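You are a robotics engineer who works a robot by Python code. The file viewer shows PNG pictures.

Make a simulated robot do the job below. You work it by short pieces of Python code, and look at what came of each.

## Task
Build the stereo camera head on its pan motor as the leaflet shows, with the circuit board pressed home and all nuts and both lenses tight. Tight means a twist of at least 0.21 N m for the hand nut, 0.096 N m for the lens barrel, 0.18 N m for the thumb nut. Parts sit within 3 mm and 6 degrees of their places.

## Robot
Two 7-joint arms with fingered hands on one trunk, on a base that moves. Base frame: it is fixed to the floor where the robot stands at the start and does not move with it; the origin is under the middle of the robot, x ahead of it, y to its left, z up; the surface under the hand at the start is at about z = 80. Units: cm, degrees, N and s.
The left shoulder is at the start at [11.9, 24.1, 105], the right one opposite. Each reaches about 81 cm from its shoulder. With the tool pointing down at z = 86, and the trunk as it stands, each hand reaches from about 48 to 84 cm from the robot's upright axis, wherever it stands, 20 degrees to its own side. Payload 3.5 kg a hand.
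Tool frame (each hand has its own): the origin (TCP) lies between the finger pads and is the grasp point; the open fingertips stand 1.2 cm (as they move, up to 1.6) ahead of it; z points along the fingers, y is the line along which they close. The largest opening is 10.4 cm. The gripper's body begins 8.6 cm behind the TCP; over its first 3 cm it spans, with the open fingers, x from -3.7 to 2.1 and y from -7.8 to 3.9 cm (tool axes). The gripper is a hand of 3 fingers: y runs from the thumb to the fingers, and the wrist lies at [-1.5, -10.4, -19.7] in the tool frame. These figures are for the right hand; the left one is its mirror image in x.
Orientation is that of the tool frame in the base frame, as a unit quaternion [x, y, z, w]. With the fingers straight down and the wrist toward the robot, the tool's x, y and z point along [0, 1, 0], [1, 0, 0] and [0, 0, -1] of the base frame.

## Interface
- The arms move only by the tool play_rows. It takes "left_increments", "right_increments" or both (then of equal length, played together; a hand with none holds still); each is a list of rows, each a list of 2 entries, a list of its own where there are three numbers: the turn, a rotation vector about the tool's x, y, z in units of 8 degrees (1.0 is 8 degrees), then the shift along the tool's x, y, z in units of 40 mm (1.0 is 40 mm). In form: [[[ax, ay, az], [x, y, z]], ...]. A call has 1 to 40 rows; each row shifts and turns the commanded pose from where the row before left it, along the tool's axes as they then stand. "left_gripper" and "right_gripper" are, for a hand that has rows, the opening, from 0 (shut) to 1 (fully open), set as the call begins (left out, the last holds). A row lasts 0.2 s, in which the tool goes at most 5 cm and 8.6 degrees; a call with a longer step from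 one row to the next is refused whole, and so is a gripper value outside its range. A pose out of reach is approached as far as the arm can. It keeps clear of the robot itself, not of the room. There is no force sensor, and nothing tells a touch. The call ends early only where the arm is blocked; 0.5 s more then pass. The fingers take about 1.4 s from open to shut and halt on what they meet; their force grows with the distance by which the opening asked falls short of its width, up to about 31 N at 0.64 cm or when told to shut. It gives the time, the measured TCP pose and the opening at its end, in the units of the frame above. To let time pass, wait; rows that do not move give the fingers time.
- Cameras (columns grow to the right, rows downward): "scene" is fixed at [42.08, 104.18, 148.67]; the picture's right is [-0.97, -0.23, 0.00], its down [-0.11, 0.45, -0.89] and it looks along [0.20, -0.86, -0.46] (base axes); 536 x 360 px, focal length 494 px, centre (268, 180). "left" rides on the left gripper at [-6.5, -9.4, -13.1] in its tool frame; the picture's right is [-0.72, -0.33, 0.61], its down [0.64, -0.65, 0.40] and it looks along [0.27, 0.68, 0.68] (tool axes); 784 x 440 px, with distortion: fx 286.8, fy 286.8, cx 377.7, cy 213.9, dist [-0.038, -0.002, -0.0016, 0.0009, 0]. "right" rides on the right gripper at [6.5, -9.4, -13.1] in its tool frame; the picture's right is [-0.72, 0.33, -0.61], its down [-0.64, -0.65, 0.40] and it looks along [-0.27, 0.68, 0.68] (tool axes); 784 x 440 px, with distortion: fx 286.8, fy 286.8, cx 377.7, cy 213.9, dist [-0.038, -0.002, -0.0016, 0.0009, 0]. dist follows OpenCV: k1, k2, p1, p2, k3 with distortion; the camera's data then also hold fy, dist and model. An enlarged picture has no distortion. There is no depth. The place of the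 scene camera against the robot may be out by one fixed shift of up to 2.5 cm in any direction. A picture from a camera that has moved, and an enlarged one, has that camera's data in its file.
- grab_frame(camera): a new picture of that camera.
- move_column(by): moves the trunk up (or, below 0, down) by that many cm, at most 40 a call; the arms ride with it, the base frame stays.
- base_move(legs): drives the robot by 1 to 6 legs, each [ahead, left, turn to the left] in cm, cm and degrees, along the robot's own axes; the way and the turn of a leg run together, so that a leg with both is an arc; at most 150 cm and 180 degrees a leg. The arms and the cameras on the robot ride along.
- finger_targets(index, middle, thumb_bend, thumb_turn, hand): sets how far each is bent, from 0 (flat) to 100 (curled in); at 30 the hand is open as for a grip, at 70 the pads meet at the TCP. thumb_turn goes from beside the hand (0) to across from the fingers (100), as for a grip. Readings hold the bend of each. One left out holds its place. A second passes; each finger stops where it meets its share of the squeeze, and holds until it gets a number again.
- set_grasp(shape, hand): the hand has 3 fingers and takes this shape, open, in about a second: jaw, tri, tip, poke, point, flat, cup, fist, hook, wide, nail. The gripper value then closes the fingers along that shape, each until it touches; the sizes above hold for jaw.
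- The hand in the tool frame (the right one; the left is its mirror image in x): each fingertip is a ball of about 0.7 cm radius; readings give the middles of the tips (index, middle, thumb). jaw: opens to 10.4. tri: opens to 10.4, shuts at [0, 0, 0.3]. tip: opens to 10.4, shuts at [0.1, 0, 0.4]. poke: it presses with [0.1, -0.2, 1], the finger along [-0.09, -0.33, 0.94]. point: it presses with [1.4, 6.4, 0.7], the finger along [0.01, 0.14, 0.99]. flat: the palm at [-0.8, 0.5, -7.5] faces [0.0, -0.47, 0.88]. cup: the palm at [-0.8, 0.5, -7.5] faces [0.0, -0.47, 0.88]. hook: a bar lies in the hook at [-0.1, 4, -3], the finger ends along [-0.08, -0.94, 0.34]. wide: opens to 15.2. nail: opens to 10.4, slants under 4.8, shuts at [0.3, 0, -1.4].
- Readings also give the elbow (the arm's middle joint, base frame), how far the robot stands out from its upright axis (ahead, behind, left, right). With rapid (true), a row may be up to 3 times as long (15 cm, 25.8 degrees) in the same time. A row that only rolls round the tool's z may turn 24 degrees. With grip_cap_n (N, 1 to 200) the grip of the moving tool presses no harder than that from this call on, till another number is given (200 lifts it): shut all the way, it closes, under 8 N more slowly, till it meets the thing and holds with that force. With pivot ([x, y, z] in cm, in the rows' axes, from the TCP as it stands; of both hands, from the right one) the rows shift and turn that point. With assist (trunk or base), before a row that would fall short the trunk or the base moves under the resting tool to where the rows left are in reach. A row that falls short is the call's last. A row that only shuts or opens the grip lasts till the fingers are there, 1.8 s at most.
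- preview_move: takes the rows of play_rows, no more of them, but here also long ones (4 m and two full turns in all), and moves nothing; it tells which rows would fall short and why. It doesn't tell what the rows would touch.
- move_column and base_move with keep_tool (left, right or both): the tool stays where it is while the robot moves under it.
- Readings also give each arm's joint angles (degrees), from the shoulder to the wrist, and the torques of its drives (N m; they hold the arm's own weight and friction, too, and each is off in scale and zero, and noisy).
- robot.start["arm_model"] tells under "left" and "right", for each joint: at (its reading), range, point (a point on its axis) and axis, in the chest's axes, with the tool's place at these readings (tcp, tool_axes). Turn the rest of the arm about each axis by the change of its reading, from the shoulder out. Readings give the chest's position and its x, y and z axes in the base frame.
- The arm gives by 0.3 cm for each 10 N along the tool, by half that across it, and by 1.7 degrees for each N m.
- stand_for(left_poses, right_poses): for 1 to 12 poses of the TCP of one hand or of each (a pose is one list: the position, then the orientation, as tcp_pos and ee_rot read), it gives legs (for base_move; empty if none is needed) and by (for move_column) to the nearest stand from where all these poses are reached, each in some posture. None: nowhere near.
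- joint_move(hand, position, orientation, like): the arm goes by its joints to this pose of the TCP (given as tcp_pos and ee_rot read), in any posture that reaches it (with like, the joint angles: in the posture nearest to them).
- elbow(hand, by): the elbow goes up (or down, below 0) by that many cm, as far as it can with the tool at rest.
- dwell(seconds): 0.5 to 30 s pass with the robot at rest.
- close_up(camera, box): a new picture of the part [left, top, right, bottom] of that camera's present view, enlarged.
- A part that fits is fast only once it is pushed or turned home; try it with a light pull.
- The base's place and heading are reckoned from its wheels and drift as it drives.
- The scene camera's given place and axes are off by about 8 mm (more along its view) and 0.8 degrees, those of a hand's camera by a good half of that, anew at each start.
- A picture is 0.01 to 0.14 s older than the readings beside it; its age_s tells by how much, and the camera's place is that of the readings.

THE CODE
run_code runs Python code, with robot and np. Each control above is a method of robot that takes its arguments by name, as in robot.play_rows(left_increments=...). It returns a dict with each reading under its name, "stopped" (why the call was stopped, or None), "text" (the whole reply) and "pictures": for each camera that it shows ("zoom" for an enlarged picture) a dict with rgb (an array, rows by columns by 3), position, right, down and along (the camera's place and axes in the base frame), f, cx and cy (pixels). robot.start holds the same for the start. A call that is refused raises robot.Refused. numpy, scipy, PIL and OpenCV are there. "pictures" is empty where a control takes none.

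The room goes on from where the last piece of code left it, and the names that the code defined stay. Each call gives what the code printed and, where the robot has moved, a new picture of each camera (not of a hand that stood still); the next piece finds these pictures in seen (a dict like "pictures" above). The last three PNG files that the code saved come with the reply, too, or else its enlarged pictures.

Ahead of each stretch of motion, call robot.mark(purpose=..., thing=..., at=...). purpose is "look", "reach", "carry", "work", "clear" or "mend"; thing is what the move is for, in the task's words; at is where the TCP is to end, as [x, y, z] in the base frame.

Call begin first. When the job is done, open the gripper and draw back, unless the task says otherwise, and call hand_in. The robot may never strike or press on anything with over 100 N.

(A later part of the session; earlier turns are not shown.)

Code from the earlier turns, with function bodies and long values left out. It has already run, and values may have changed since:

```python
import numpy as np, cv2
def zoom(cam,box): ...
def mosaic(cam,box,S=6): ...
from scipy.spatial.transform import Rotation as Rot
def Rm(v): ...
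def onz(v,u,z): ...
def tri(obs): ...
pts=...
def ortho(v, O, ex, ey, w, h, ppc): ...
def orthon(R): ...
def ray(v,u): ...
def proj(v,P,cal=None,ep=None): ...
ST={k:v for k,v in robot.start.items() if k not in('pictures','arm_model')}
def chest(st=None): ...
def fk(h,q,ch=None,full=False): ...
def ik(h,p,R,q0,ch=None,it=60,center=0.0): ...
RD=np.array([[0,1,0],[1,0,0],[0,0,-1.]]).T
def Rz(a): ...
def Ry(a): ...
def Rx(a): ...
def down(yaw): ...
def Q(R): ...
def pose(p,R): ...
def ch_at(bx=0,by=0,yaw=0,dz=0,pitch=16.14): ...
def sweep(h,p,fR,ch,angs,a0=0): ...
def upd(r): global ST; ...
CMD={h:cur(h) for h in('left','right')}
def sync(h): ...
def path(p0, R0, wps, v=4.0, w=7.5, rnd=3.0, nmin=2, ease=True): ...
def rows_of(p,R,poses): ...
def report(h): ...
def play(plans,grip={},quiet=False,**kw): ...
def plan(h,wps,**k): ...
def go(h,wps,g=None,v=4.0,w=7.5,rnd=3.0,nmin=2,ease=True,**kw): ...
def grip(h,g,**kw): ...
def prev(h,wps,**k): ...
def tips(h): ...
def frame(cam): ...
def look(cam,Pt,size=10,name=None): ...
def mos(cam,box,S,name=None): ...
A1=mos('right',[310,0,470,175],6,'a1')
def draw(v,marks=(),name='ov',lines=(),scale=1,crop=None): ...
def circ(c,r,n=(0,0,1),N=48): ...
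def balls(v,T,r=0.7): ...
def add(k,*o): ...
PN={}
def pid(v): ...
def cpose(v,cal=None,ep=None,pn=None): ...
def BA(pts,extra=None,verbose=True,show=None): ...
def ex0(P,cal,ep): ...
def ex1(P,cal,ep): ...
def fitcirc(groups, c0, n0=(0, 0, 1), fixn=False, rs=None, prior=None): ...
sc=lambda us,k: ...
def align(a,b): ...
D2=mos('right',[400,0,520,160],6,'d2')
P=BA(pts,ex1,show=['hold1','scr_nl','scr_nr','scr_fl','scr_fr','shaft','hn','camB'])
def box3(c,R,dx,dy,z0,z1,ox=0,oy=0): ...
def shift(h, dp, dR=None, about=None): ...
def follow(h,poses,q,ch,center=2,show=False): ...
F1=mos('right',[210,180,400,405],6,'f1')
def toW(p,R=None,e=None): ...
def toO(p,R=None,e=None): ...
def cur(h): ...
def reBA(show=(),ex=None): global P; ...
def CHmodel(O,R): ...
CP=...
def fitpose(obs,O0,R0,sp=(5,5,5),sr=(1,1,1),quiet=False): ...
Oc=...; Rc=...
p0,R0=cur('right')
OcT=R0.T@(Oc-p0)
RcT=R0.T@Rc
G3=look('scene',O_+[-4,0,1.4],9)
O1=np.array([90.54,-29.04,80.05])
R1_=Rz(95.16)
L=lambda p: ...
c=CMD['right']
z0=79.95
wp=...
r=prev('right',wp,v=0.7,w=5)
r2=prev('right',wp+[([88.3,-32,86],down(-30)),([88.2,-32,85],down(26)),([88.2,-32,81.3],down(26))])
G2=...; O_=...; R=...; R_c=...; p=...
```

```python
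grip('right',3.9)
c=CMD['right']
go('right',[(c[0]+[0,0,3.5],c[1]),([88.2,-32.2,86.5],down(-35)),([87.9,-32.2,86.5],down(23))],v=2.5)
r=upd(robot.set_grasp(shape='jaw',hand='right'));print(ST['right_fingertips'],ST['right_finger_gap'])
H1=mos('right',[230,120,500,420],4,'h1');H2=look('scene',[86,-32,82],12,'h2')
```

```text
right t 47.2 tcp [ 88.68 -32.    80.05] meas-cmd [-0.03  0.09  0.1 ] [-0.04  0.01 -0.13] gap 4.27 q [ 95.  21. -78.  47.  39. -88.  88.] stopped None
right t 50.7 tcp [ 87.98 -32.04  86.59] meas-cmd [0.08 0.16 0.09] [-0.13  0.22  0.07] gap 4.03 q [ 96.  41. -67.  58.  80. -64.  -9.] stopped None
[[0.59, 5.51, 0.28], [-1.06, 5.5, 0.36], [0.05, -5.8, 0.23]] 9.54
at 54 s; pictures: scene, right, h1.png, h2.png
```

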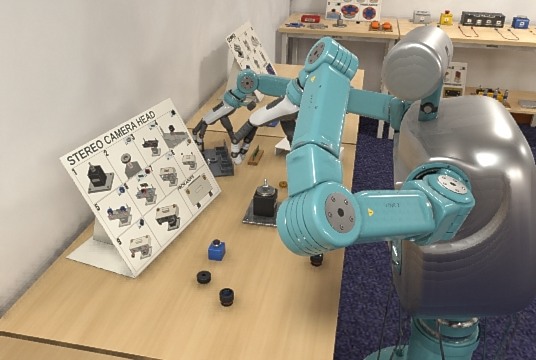

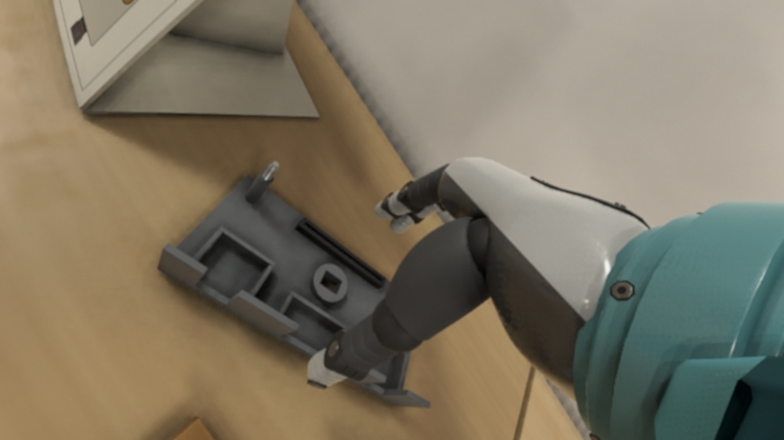

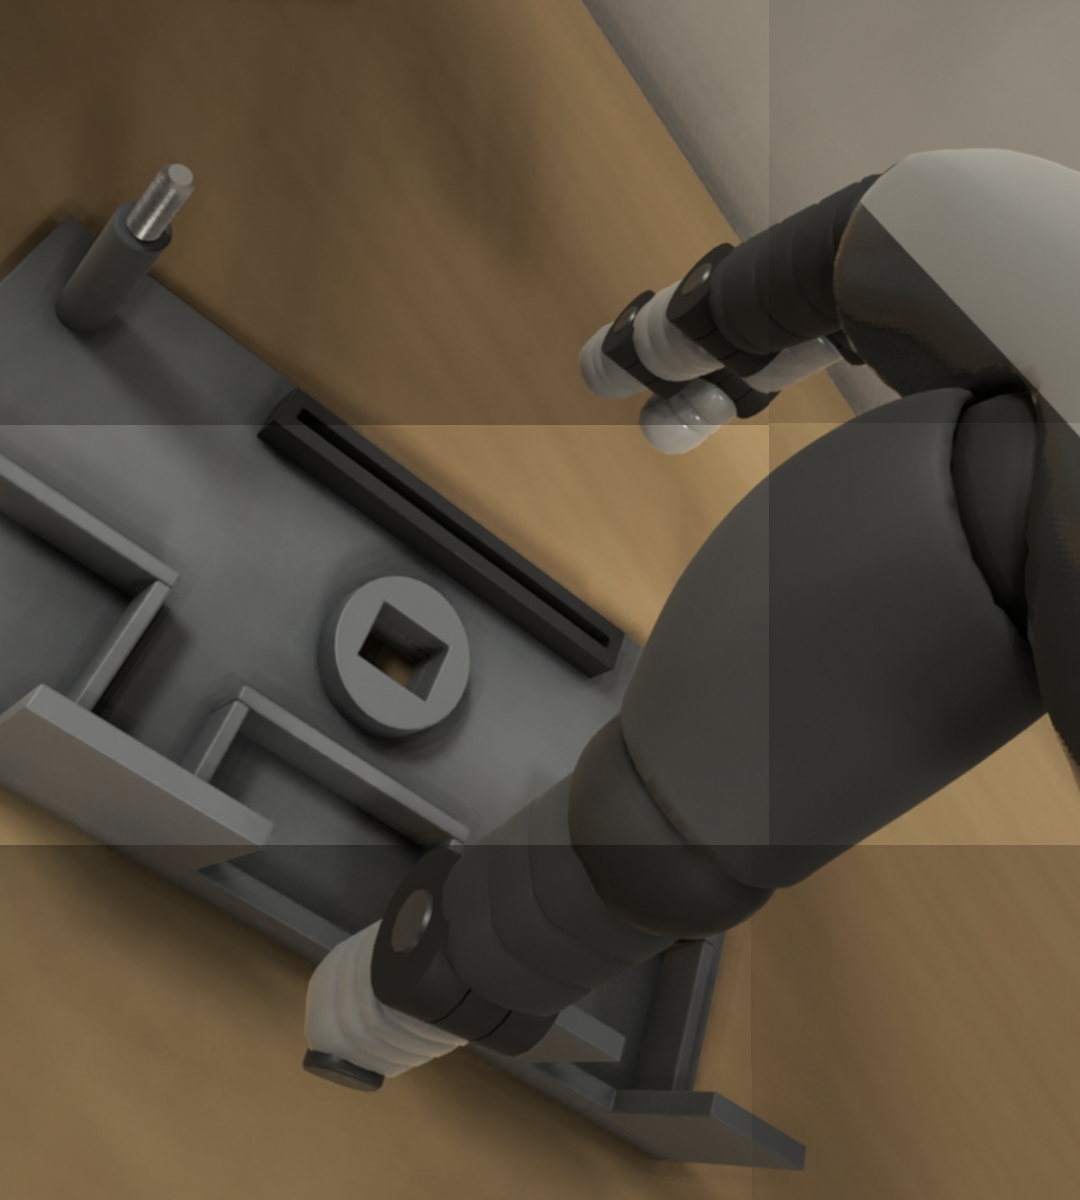

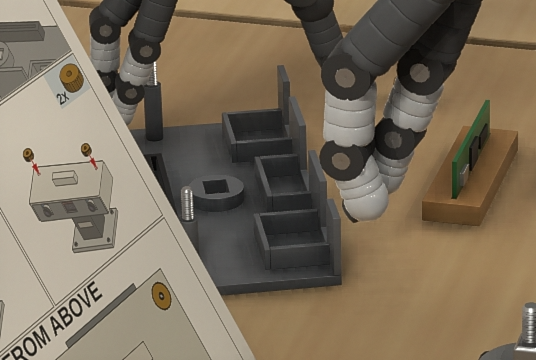

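```python
Oc,Rc=fitpose([(H1,u,CP[k]) for k,u in dict(postA=(180,176),h1=(449,649),h2=(426,702),h3=(358,655),h4=(384,601),slotA=(301,412),slotB=(607,644),w2a=(27,703),w2b=(262,846),w4b=(803,1170),w4a=(710,1116)).items()]+[(H2,(188,189),CP['postA']),(H2,(216,186),(0,0,1.4))],np.array([88.5,-32,80.03]),Rz(23),sp=(5,5,.08),sr=(.002,.002,1))
RF=Rc@RD@Rx(-3.0)
th=np.array([0.0,-4.9,0.25]);fi=np.array([-0.25,4.9,0.35])
mid=Oc+Rc@[(-5.15+3.35)/2,0.05,0]
tg=mid-RF@[-0.1,0,0.3];tg[2]+=1.0
print(tg,(RF@th+tg)-Oc,(RF@fi+tg)-Oc)
robot.mark(purpose='reach',thing='chassis',at=[float(x) for x in tg])
go('right',[(tg+[0,0,2.5],RF),(tg+[0,0,0.15],RF)],v=1.5,g=10.2)
print((tips('right')-Oc)@Rc)
G2=look('right',Oc+[0,0,1.4],20);draw(G2,[tips('right')],'g2',CHmodel(Oc,Rc),scale=1.5)
G3=look('scene',Oc+[-2,0,1.4],9);draw(G3,[tips('right')],'g3',CHmodel(Oc,Rc),scale=2);
```

```text
O [ 88.64 -31.81  79.95] ypr [24.79  0.02  0.12] res [0.05 0.09 0.04 0.05 0.09 0.01 0.05 0.05 0.07 0.03 0.02 0.13 0.18]
[ 87.75 -32.06  81.25] [-5.33 -2.29  0.8 ] [3.67 1.58 1.21]
right t 55.8 tcp [ 87.78 -32.06  81.5 ] meas-cmd [0.03 0.   0.1 ] [-0.11  0.36  0.04] gap 9.85 q [ 89.  42. -65.  60.  81. -56. -12.] stopped None
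[[ 5.    0.75  1.56]
 [ 5.01 -0.92  1.4 ]
 [-6.63  0.13  1.08]]
at 56 s; pictures: scene, right, g2.png, g3.png
```

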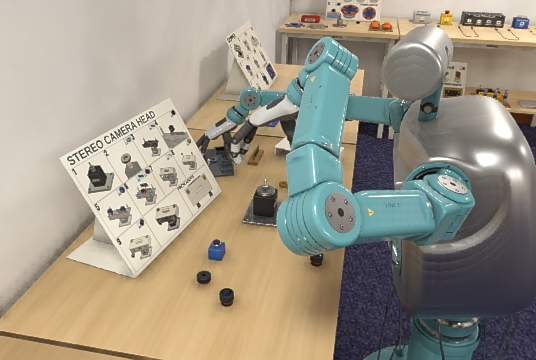

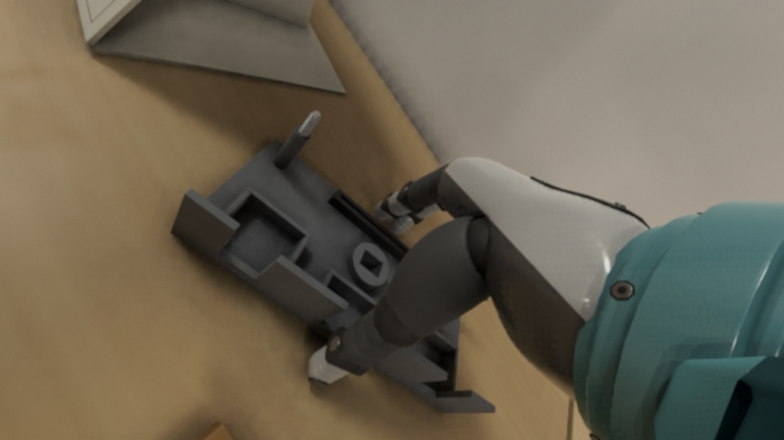

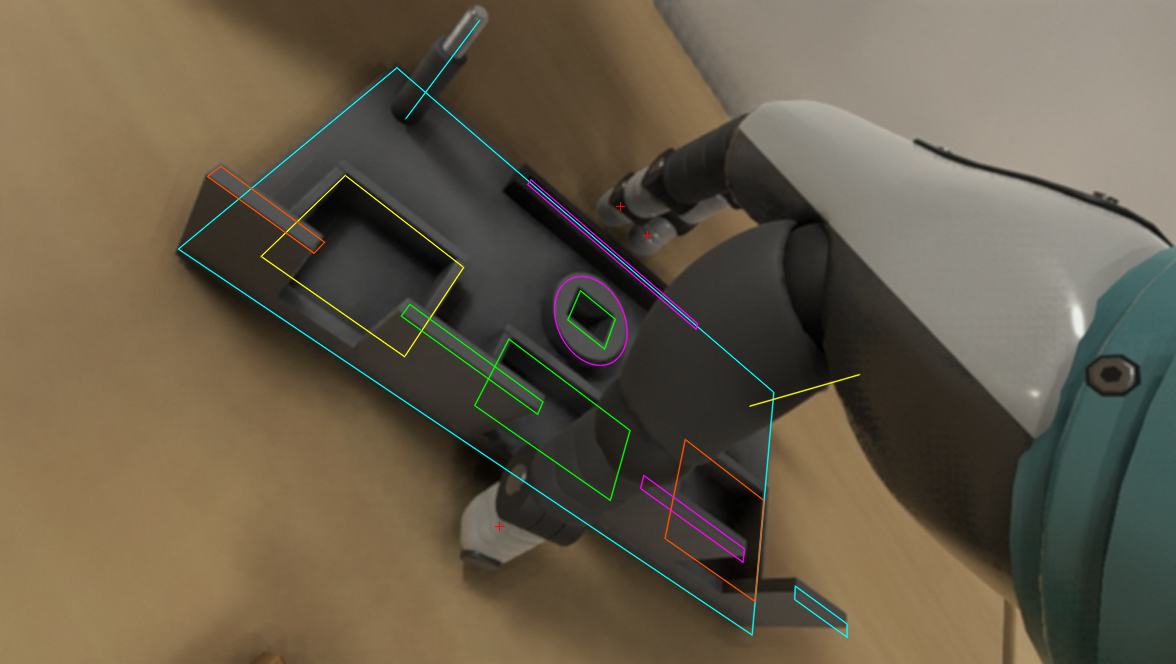

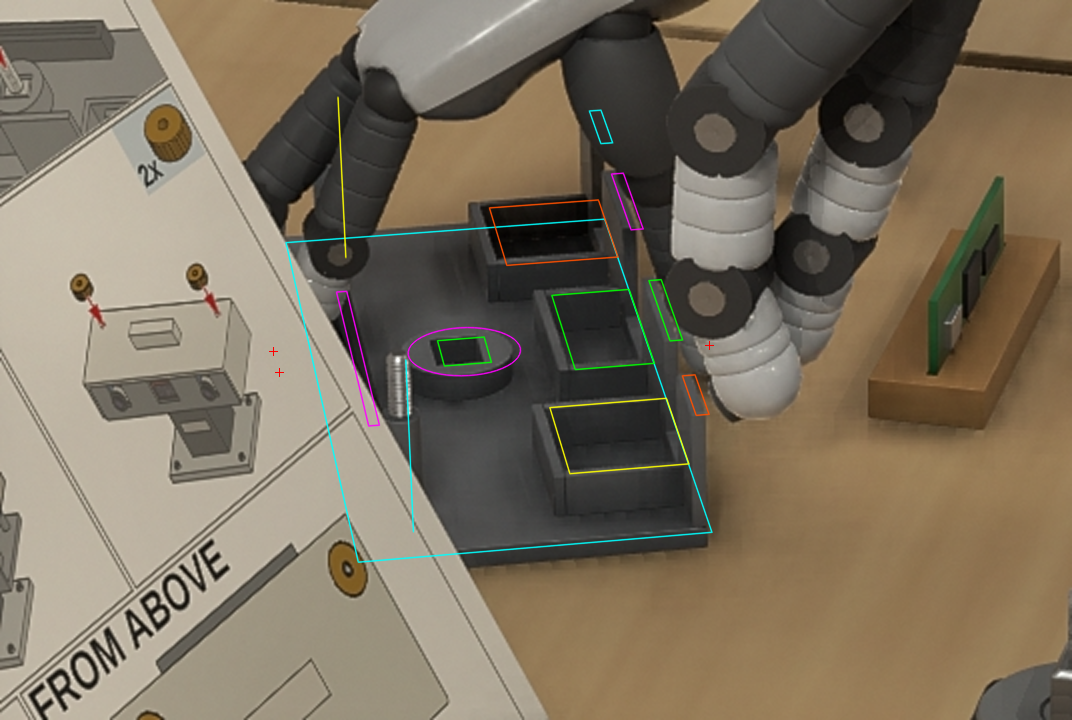

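```python
go('right',[(CMD['right'][0]+[0.05,0.02,-0.2],None)],v=0.3)
play({'right':[CMD['right']]*2},{'right':0},grip_cap_n=25);print((tips('right')-Oc)@Rc)
p0,R0=cur('right');OcT=R0.T@(Oc-p0);RcT=R0.T@Rc
G1=look('right',Oc+[0,0,1.4],20);draw(G1,[tips('right')],'g1',CHmodel(Oc,Rc),scale=1.5)
if ST['right_finger_gap']>7.6:
    robot.mark(purpose='carry',thing='chassis',at=[64.8,-5.5,88.8])
    go('right',[(CMD['right'][0]+[0,0,1.6],None)],v=0.6);print(ST['right_fingertips'])
p,R=cur('right');O_=p+R@OcT;R_c=R@RcT
G2=look('right',O_+[0,0,1.4],20);draw(G2,[tips('right')],'g2',CHmodel(O_,R_c),scale=1.5)
G3=look('scene',O_+[-2,0,1.4],9);draw(G3,[tips('right')],'g3',CHmodel(O_,R_c),scale=2);
```

```text
right t 56.6 tcp [ 87.72 -32.07  81.31] meas-cmd [-0.08 -0.03  0.11] [-0.11  0.36  0.04] gap 9.85 q [ 89.  42. -65.  60.  81. -56. -12.] stopped None
right t 57.9 tcp [ 87.82 -32.06  81.4 ] meas-cmd [ 0.02 -0.02  0.2 ] [0.12 0.08 0.04] gap 8.39 q [ 89.  43. -65.  61.  81. -56. -12.] stopped None
[[ 4.01  0.83  1.21]
 [ 4.16 -0.97  1.33]
 [-5.38  0.14  0.82]]
right t 59.2 tcp [ 87.89 -32.09  82.82] meas-cmd [ 0.09 -0.05  0.02] [-0.04  0.46 -0.06] gap 8.4 q [ 90.  43. -65.  61.  81. -57. -12.] stopped None
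[[0.7, 4.84, 0.5], [-1.1, 5.0, 0.38], [0.02, -4.56, 0.4]]
at 59 s; pictures: scene, right, g1.png, g2.png, g3.png
```

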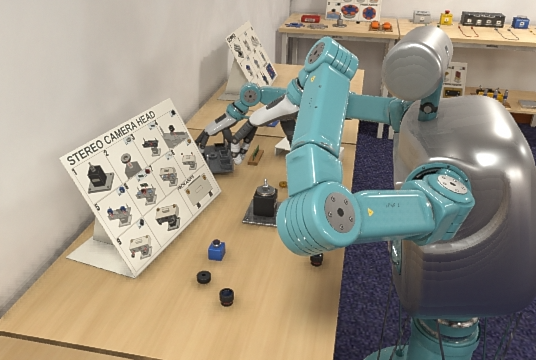

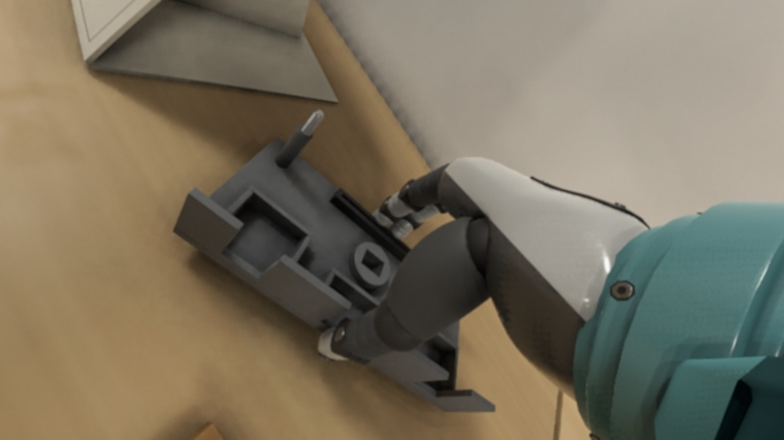

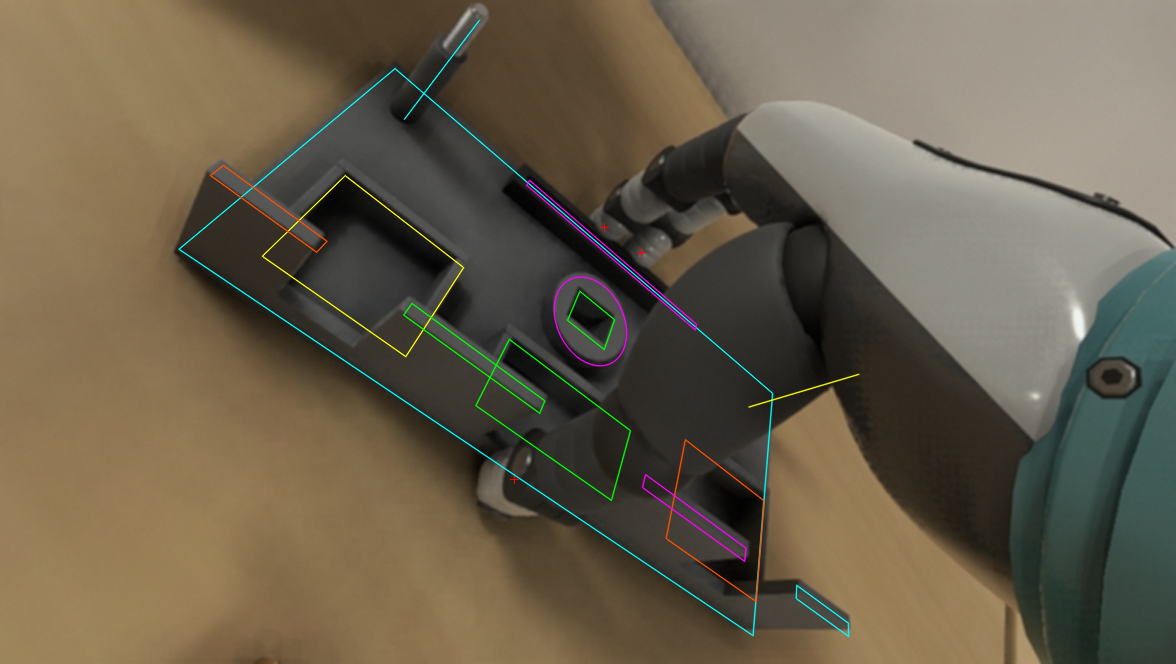

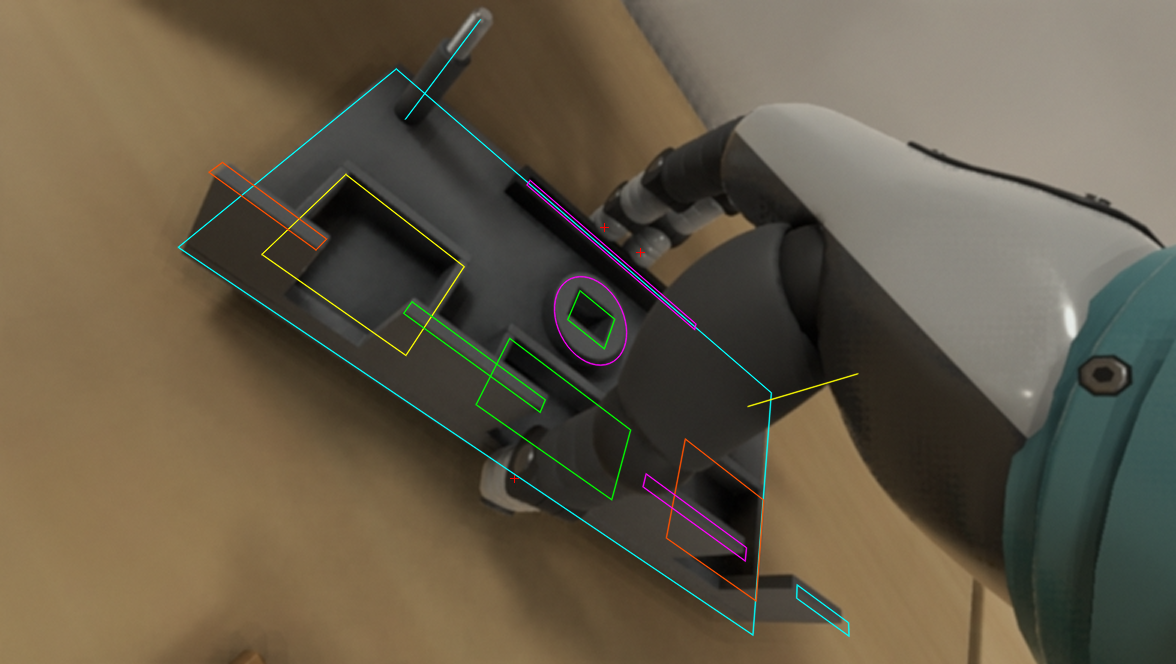

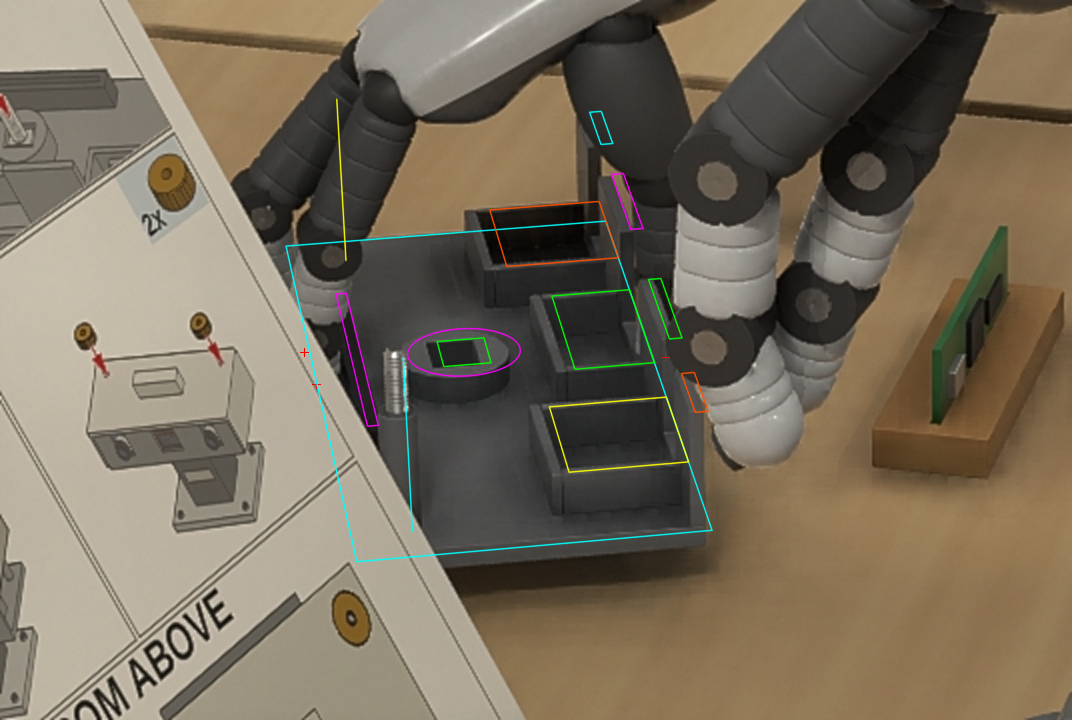

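```python
ctr=np.mean([P[k] for k in['scr_nl','scr_nr','scr_fl','scr_fr']],0);sh=(ctr+P['shaft'])/2;S0=np.array([sh[0],sh[1],0]);RM=Rz(1.2)
def tool_for(O,R,OT,RT):
    Rt=R@RT.T;return np.array(O,float)-Rt@OT,Rt
w1=tool_for([86,-31.5,86.5],Rz(22),OcT,RcT);w2=tool_for([73,-25,91.8],Rz(12),OcT,RcT);w3=tool_for(S0+[0,-3,92.2],Rz(2),OcT,RcT);w4=tool_for(S0+[0,0,91.5],RM,OcT,RcT)
go('right',[w1,w2,w3,w4],v=3);print(ST['right_fingertips'])
p,R=cur('right');O_=p+R@OcT;R_c=R@RcT
I1=mos('right',[165,100,505,425],4,'i1');I2=look('scene',O_+[0,0,0],9,'i2');I3=mos('left',[540,0,784,230],5,'i3')
```

```text
right t 62.8 tcp [64.79 -5.34 93.01] meas-cmd [-0.06  0.05  0.06] [-0.26  0.3   0.19] gap 8.12 q [ 111.   26.  -80.  125.   60. -101.   92.] stopped None
[[0.7, 4.84, 0.5], [-1.1, 5.0, 0.38], [0.18, -4.47, 0.3]]
at 63 s; pictures: scene, right, i1.png, i2.png, i3.png
```

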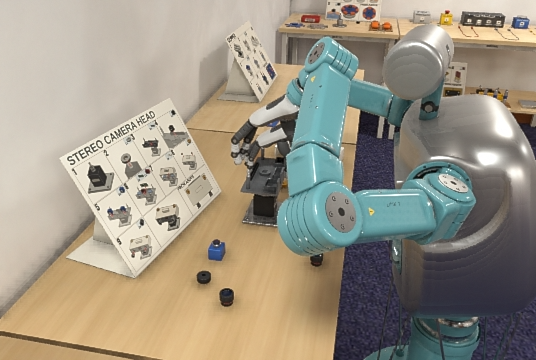

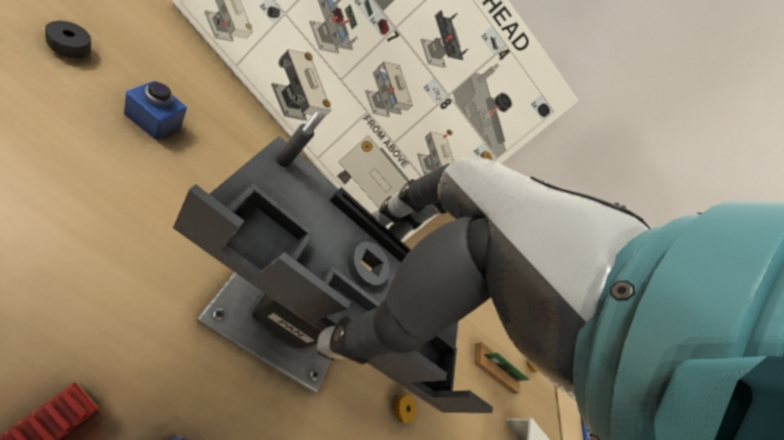

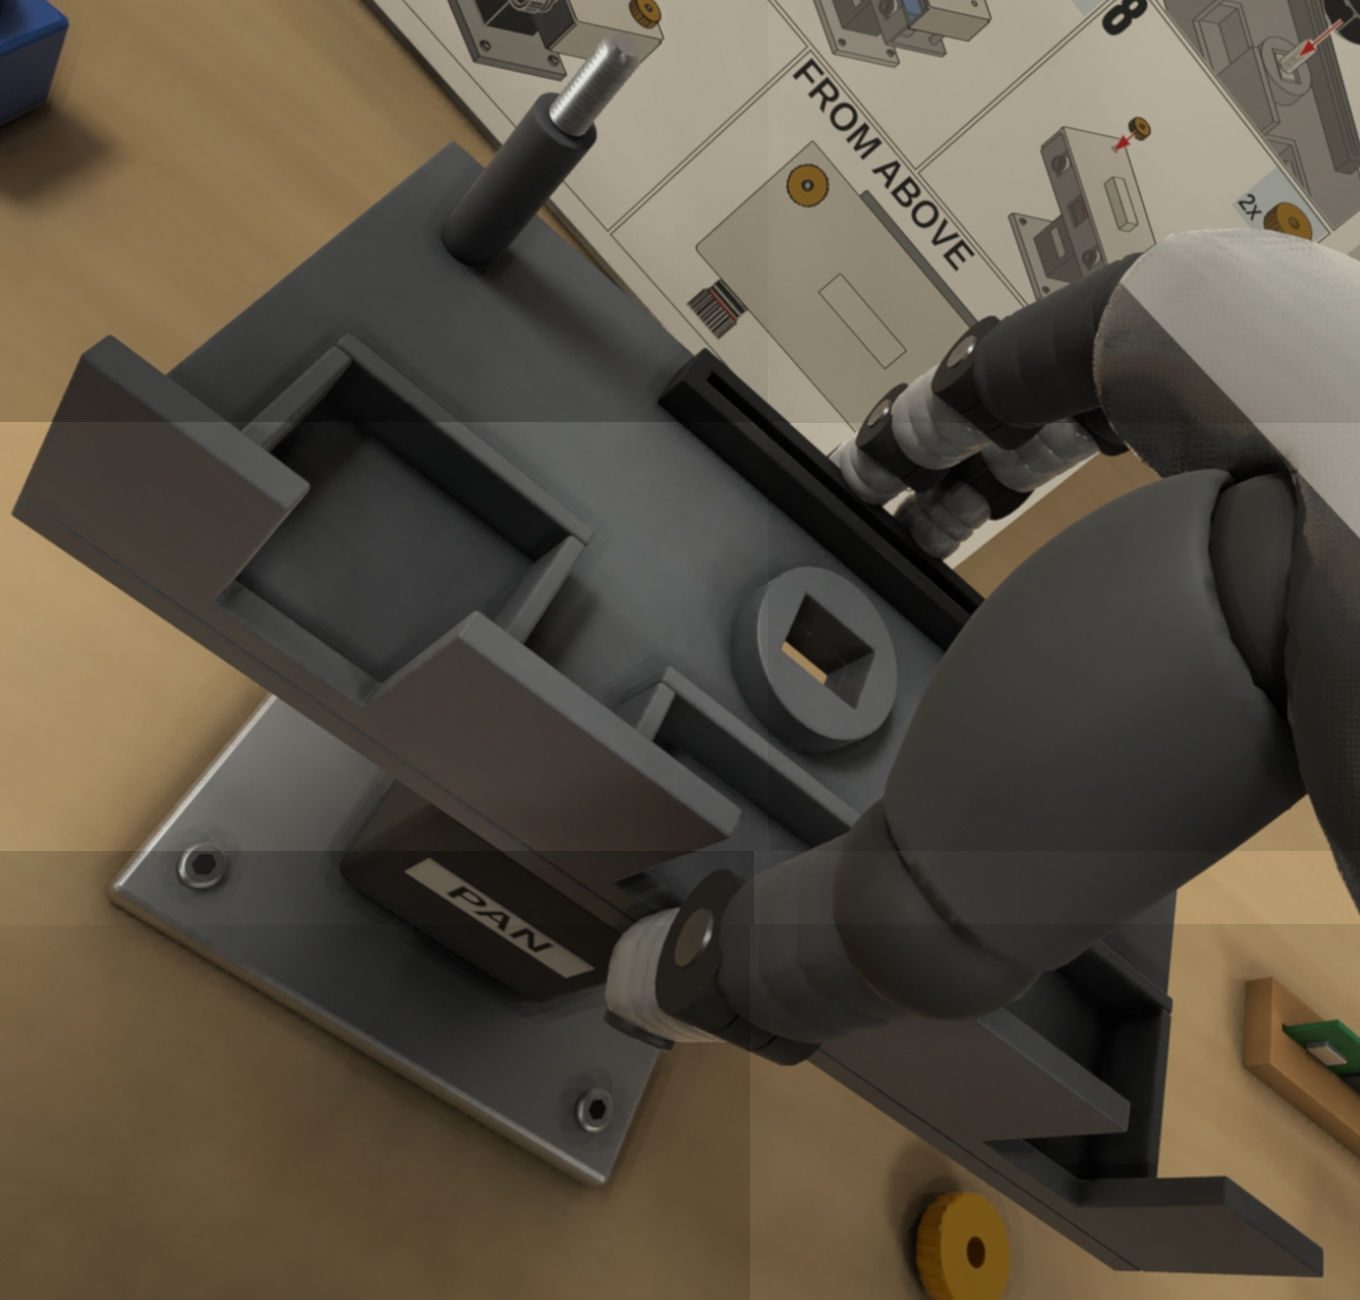

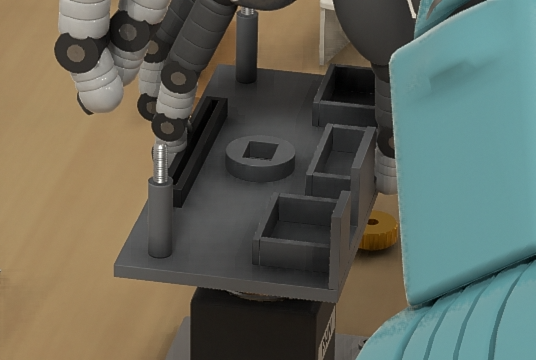

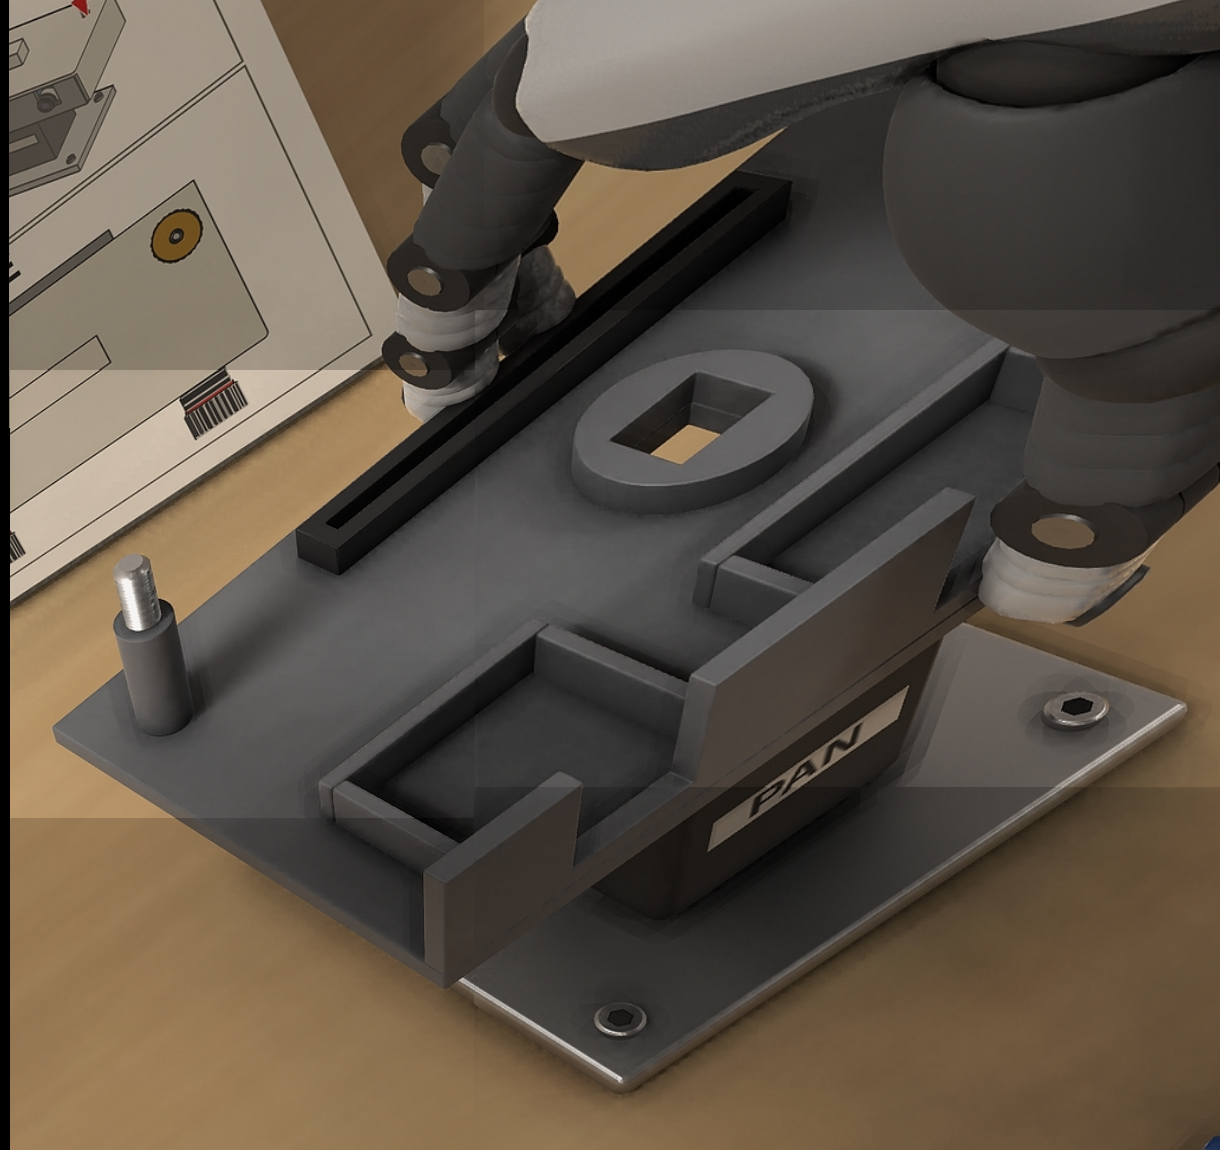

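```python
add('scr_nl',(I1,(204,863)),(I3,(620,1018)));add('scr_nr',(I1,(597,1110)),(I3,(1078,706)));add('tA',(I1,(808,185)));add('g3',(I1,(610,232)));add('tB',(I3,(177,236)));add('g7',(I3,(372,335)));add('tn1',(I1,(976,1252)))
HC=dict(postA=[(I1,(621,46)),(I2,(160,146)),(I3,(132,564))],h1=[(I1,(874,652)),(I3,(696,372)),(I2,(251,141))],h2=[(I1,(858,709)),(I3,(774,390)),(I2,(279,143))],h3=[(I1,(785,642)),(I3,(683,464)),(I2,(271,159))],h4=[(I1,(806,593)),(I3,(610,441)),(I2,(243,157))],
 slotA=[(I1,(709,376)),(I3,(332,524))],rA=[(I1,(455,142)),(I3,(53,728)),(I2,(114,265))],w1a=[(I1,(84,358)),(I3,(444,884)),(I2,(341,224))],w1b=[(I1,(291,509)),(I3,(581,783))],w2a=[(I1,(461,637)),(I3,(716,687))],w2b=[(I1,(729,839)),(I3,(974,497))])
HC['w1a'].pop()
for k,o in HC.items(): pts['c1_'+k]=o
reBA(['c1_'+k for k in HC]+['shaft','scr_nl','scr_nr','scr_fl','scr_fr'])
for i,n in list(PN.items())[-4:]: print(i[0],n[:3],np.degrees(n[3:]))
def rigid(A,B):
    A=np.array(A,float);B=np.array(B,float);a=A.mean(0);b=B.mean(0);U,_,Vt=np.linalg.svd((B-b).T@(A-a));R=U@np.diag([1,1,np.linalg.det(U@Vt)])@Vt
    return b-R@a,R
O_,R_c=rigid([CP[k] for k in HC],[P['c1_'+k] for k in HC]);print(O_,Rot.from_matrix(R_c).as_euler('ZYX',degrees=True))
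for k in HC: print(k,R_c.T@(P['c1_'+k]-O_),CP[k])
hc=np.mean([P['c1_h%d'%i] for i in(1,2,3,4)],0);print('hole',hc)
ctr=np.mean([P[k] for k in['scr_nl','scr_nr','scr_fl','scr_fr']],0);sh=(ctr+P['shaft'])/2;S0=np.array([sh[0],sh[1],0]);print(S0)
```

```text
cost 55.497996377218726
scene [ 0.19 -1.19 -1.7 ] [ 0.32 -1.03  0.54]
left [ 0.52 -0.13 -0.04] [ 0.12 -0.18  0.03]
right [ 0.28 -0.39 -1.02] [-0.16 -0.53 -0.44]
ep 1 [-0.   -0.16] -0.0049616946536746075
scr_nl [61.75 -0.71 81.03] [0.03 0.03 0.01 0.02 0.01 0.03 0.02 0.02]
scr_nr [ 61.95 -10.5   81.02] [0.03 0.01 0.02 0.01 0.06 0.01 0.01 0.02 0.01 0.01 0.04]
scr_fl [69.54 -0.55 81.02] [0.01 0.02 0.01 0.01 0.02]
shaft [65.74 -5.53 90.54] [0.03 0.03 0.03 0.03 0.03]
scr_fr [ 69.72 -10.34  81.02] [0.02 0.04 0.02]
c1_postA [68.2   3.1  97.05] [0.03 0.01 0.04]
c1_h1 [66.6  -6.25 92.87] [0.03 0.03 0.01]
c1_h2 [65.38 -6.34 92.9 ] [0.01 0.02 0.01]
c1_h3 [65.34 -4.61 93.  ] [0.05 0.05 0.02]
c1_h4 [66.56 -4.62 92.91] [0.01 0.01 0.01]
c1_slotA [68.81 -1.21 93.01] [0.03 0.03]
c1_rA [69.76  4.54 92.17] [0.02 0.03 0.01]
c1_w1a [60.64  4.29 95.31] [0.01 0.01]
c1_w1b [60.69  1.97 95.31] [0.01 0.01]
c1_w2a [60.72 -0.17 95.29] [0.01 0.01]
c1_w2b [60.81 -4.07 95.22] [0.01 0.01]
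left [-0.03  0.01  0.02] [-0.    0.02  0.01]
right [ 0.    0.02 -0.02] [ 0.03  0.01 -0.07]
left [ 0.02  0.01 -0.01] [ 0.02 -0.06  0.01]
right [ 0.   -0.04  0.04] [-0.06 -0.03  0.01]
[66.04 -5.48 91.49] [ 1.16 -1.11  0.59]
postA [2.44 8.59 5.43] (2.35, 8.55, 5.39)
h1 [ 0.57 -0.78  1.38] (0.63, np.float64(-0.8), 1.4)
h2 [-0.64 -0.84  1.43] (-0.63, np.float64(-0.8), 1.4)
h3 [-0.65  0.9   1.51] (-0.63, np.float64(0.8), 1.4)
h4 [0.57 0.86 1.4 ] (0.63, np.float64(0.8), 1.4)
slotA [2.89 4.22 1.41] (2.86, 4.25, 1.48)
rA [3.94 9.95 0.5 ] (3.89, 9.9, 0.5)
w1a [-5.13  9.92  3.81] (-5.12, 9.92, 3.85)
w1b [-5.12  7.6   3.84] (-5.12, 7.64, 3.85)
w2a [-5.13  5.45  3.84] (-5.12, 5.5, 3.85)
w2b [-5.12  1.55  3.81] (-5.12, 1.66, 3.85)
hole [65.97 -5.46 92.92]
[65.74 -5.53  0.  ]
at 63 s; pictures: none, as the robot has not moved
```

```python
O_=hc-R_c@[0,0,1.42]
p,R=cur('right');OcT=R.T@(O_-p);RcT=R.T@R_c
a=shift('right',[S0[0]-O_[0],S0[1]-O_[1],-0.5],RM@R_c.T,O_);b=(a[0]+[0,0,-1.95],a[1])
go('right',[a,b],v=0.6,rnd=0.2)
def chk():
    global O_,R_c,J1,J2,J3
    p,R=cur('right');O_=p+R@OcT;R_c=R@RcT;print('O',O_,Rot.from_matrix(R_c).as_euler('ZYX',degrees=True))
    J1=look('right',O_+[0,0,1.4],4);J2=look('scene',O_+[0,0,1.4],7);J3=look('left',O_+[0,0,1.4],5)
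    m=CHmodel(O_,R_c)[:2]+[circ(S0+[0,0,90.54],0.33)]
    draw(J1,[],'j1',m,scale=1.5);draw(J2,[],'j2',m,scale=3,crop=[300,200,1300,1000]);draw(J3,[],'j3',m,scale=1.5)
chk()
```

```text
right t 64.4 tcp [64.74 -5.44 90.63] meas-cmd [0.07 0.09 0.1 ] [0.01 0.18 0.14] gap 8.21 q [ 108.   26.  -82.  125.   58. -100.   92.] stopped None
O [65.88 -5.48 89.1 ] [ 1.15 -0.13  0.27]
at 64 s; pictures: scene, right, j1.png, j2.png, j3.png
```

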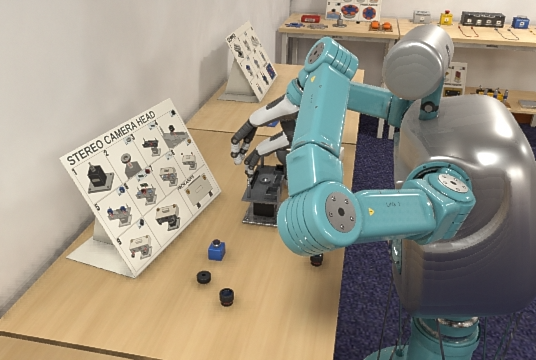

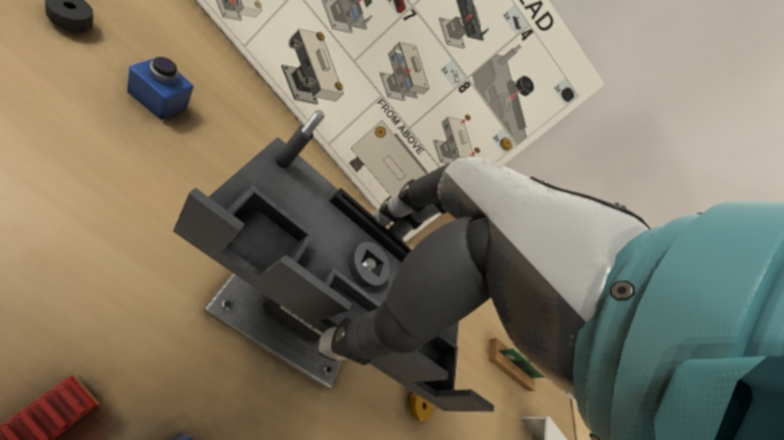

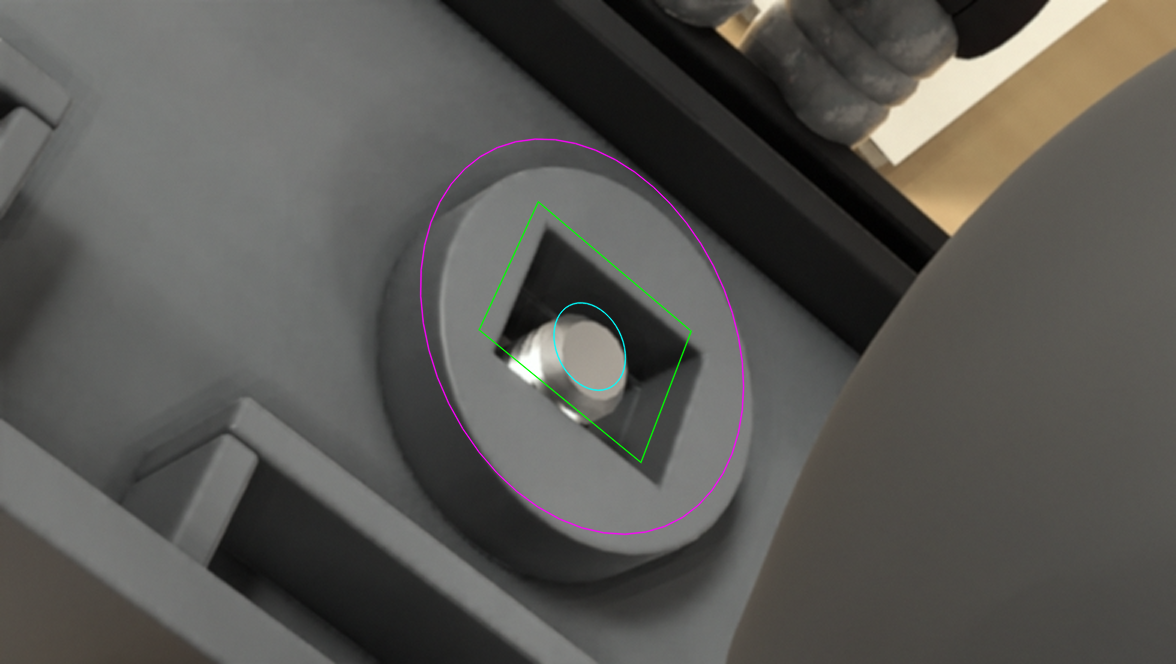

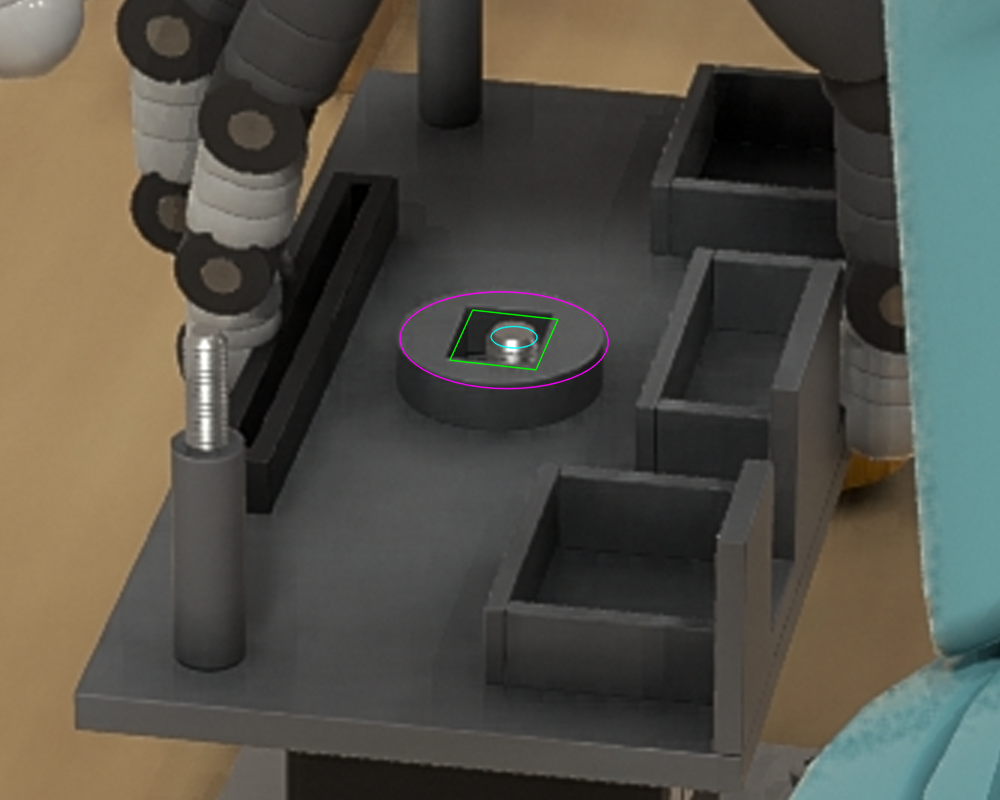

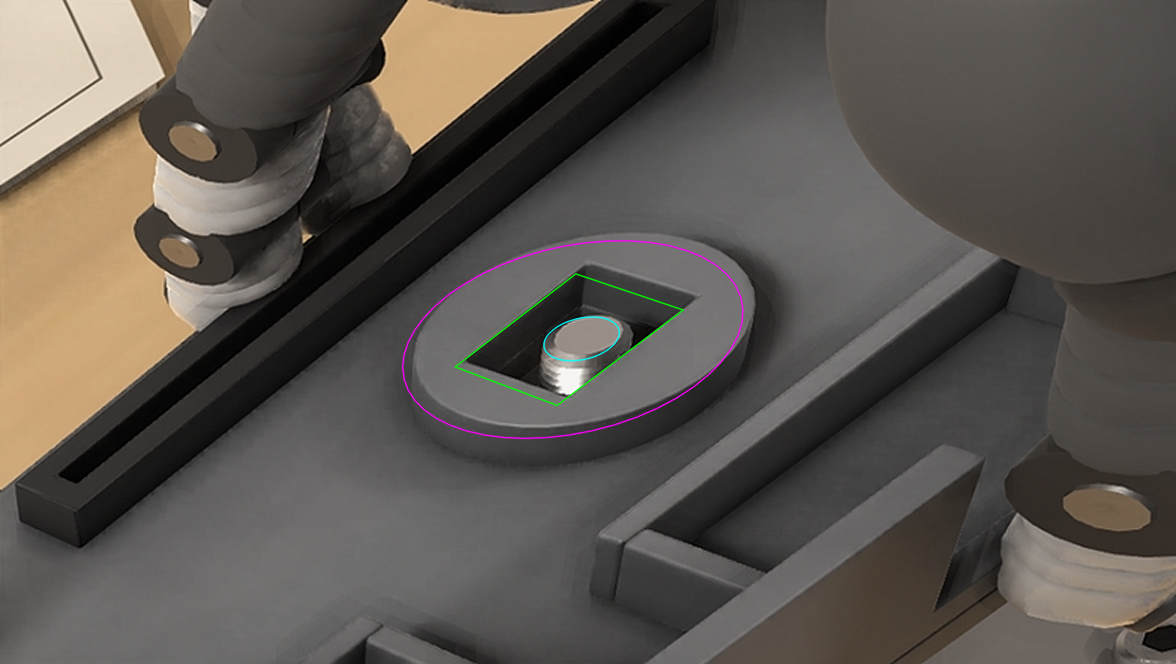

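```python
u15=lambda u:((u[0]+.5)/1.5-.5,(u[1]+.5)/1.5-.5)
u3=lambda u,c=(300,200):((u[0]+c[0]+.5)/3-.5,(u[1]+c[1]+.5)/3-.5)
hh=tri([(J1,u15((601,353))),(J2,u3((501,337))),(J3,u15((580,329)))]);ss=tri([(J1,u15((593,353))),(J2,u3((511,333))),(J3,u15((587,337)))])
print(hh,ss,ss[0]-hh[0])
d=ss[0]-hh[0]
a=shift('right',[d[0],d[1],-0.1]);b=(a[0]+[0,0,-0.75],a[1])
go('right',[a,b],v=0.25,rnd=0.03,ease=False)
chk()
```

```text
(array([65.95, -5.74, 90.36]), [0.03466671314136478, 0.03927484914035323, 0.005387682983637517]) (array([65.75, -5.6 , 90.52]), [0.021658772506532913, 0.054890692584394156, 0.03348692680247049]) [-0.19  0.15  0.16]
right t 65.7 tcp [64.5  -5.29 89.98] meas-cmd [0.03 0.1  0.3 ] [0.01 0.18 0.14] gap 8.23 q [ 107.   26.  -83.  126.   56. -100.   93.] stopped None
O [65.64 -5.33 88.45] [ 1.15 -0.13  0.27]
at 66 s; pictures: scene, right, j1.png, j2.png, j3.png
```

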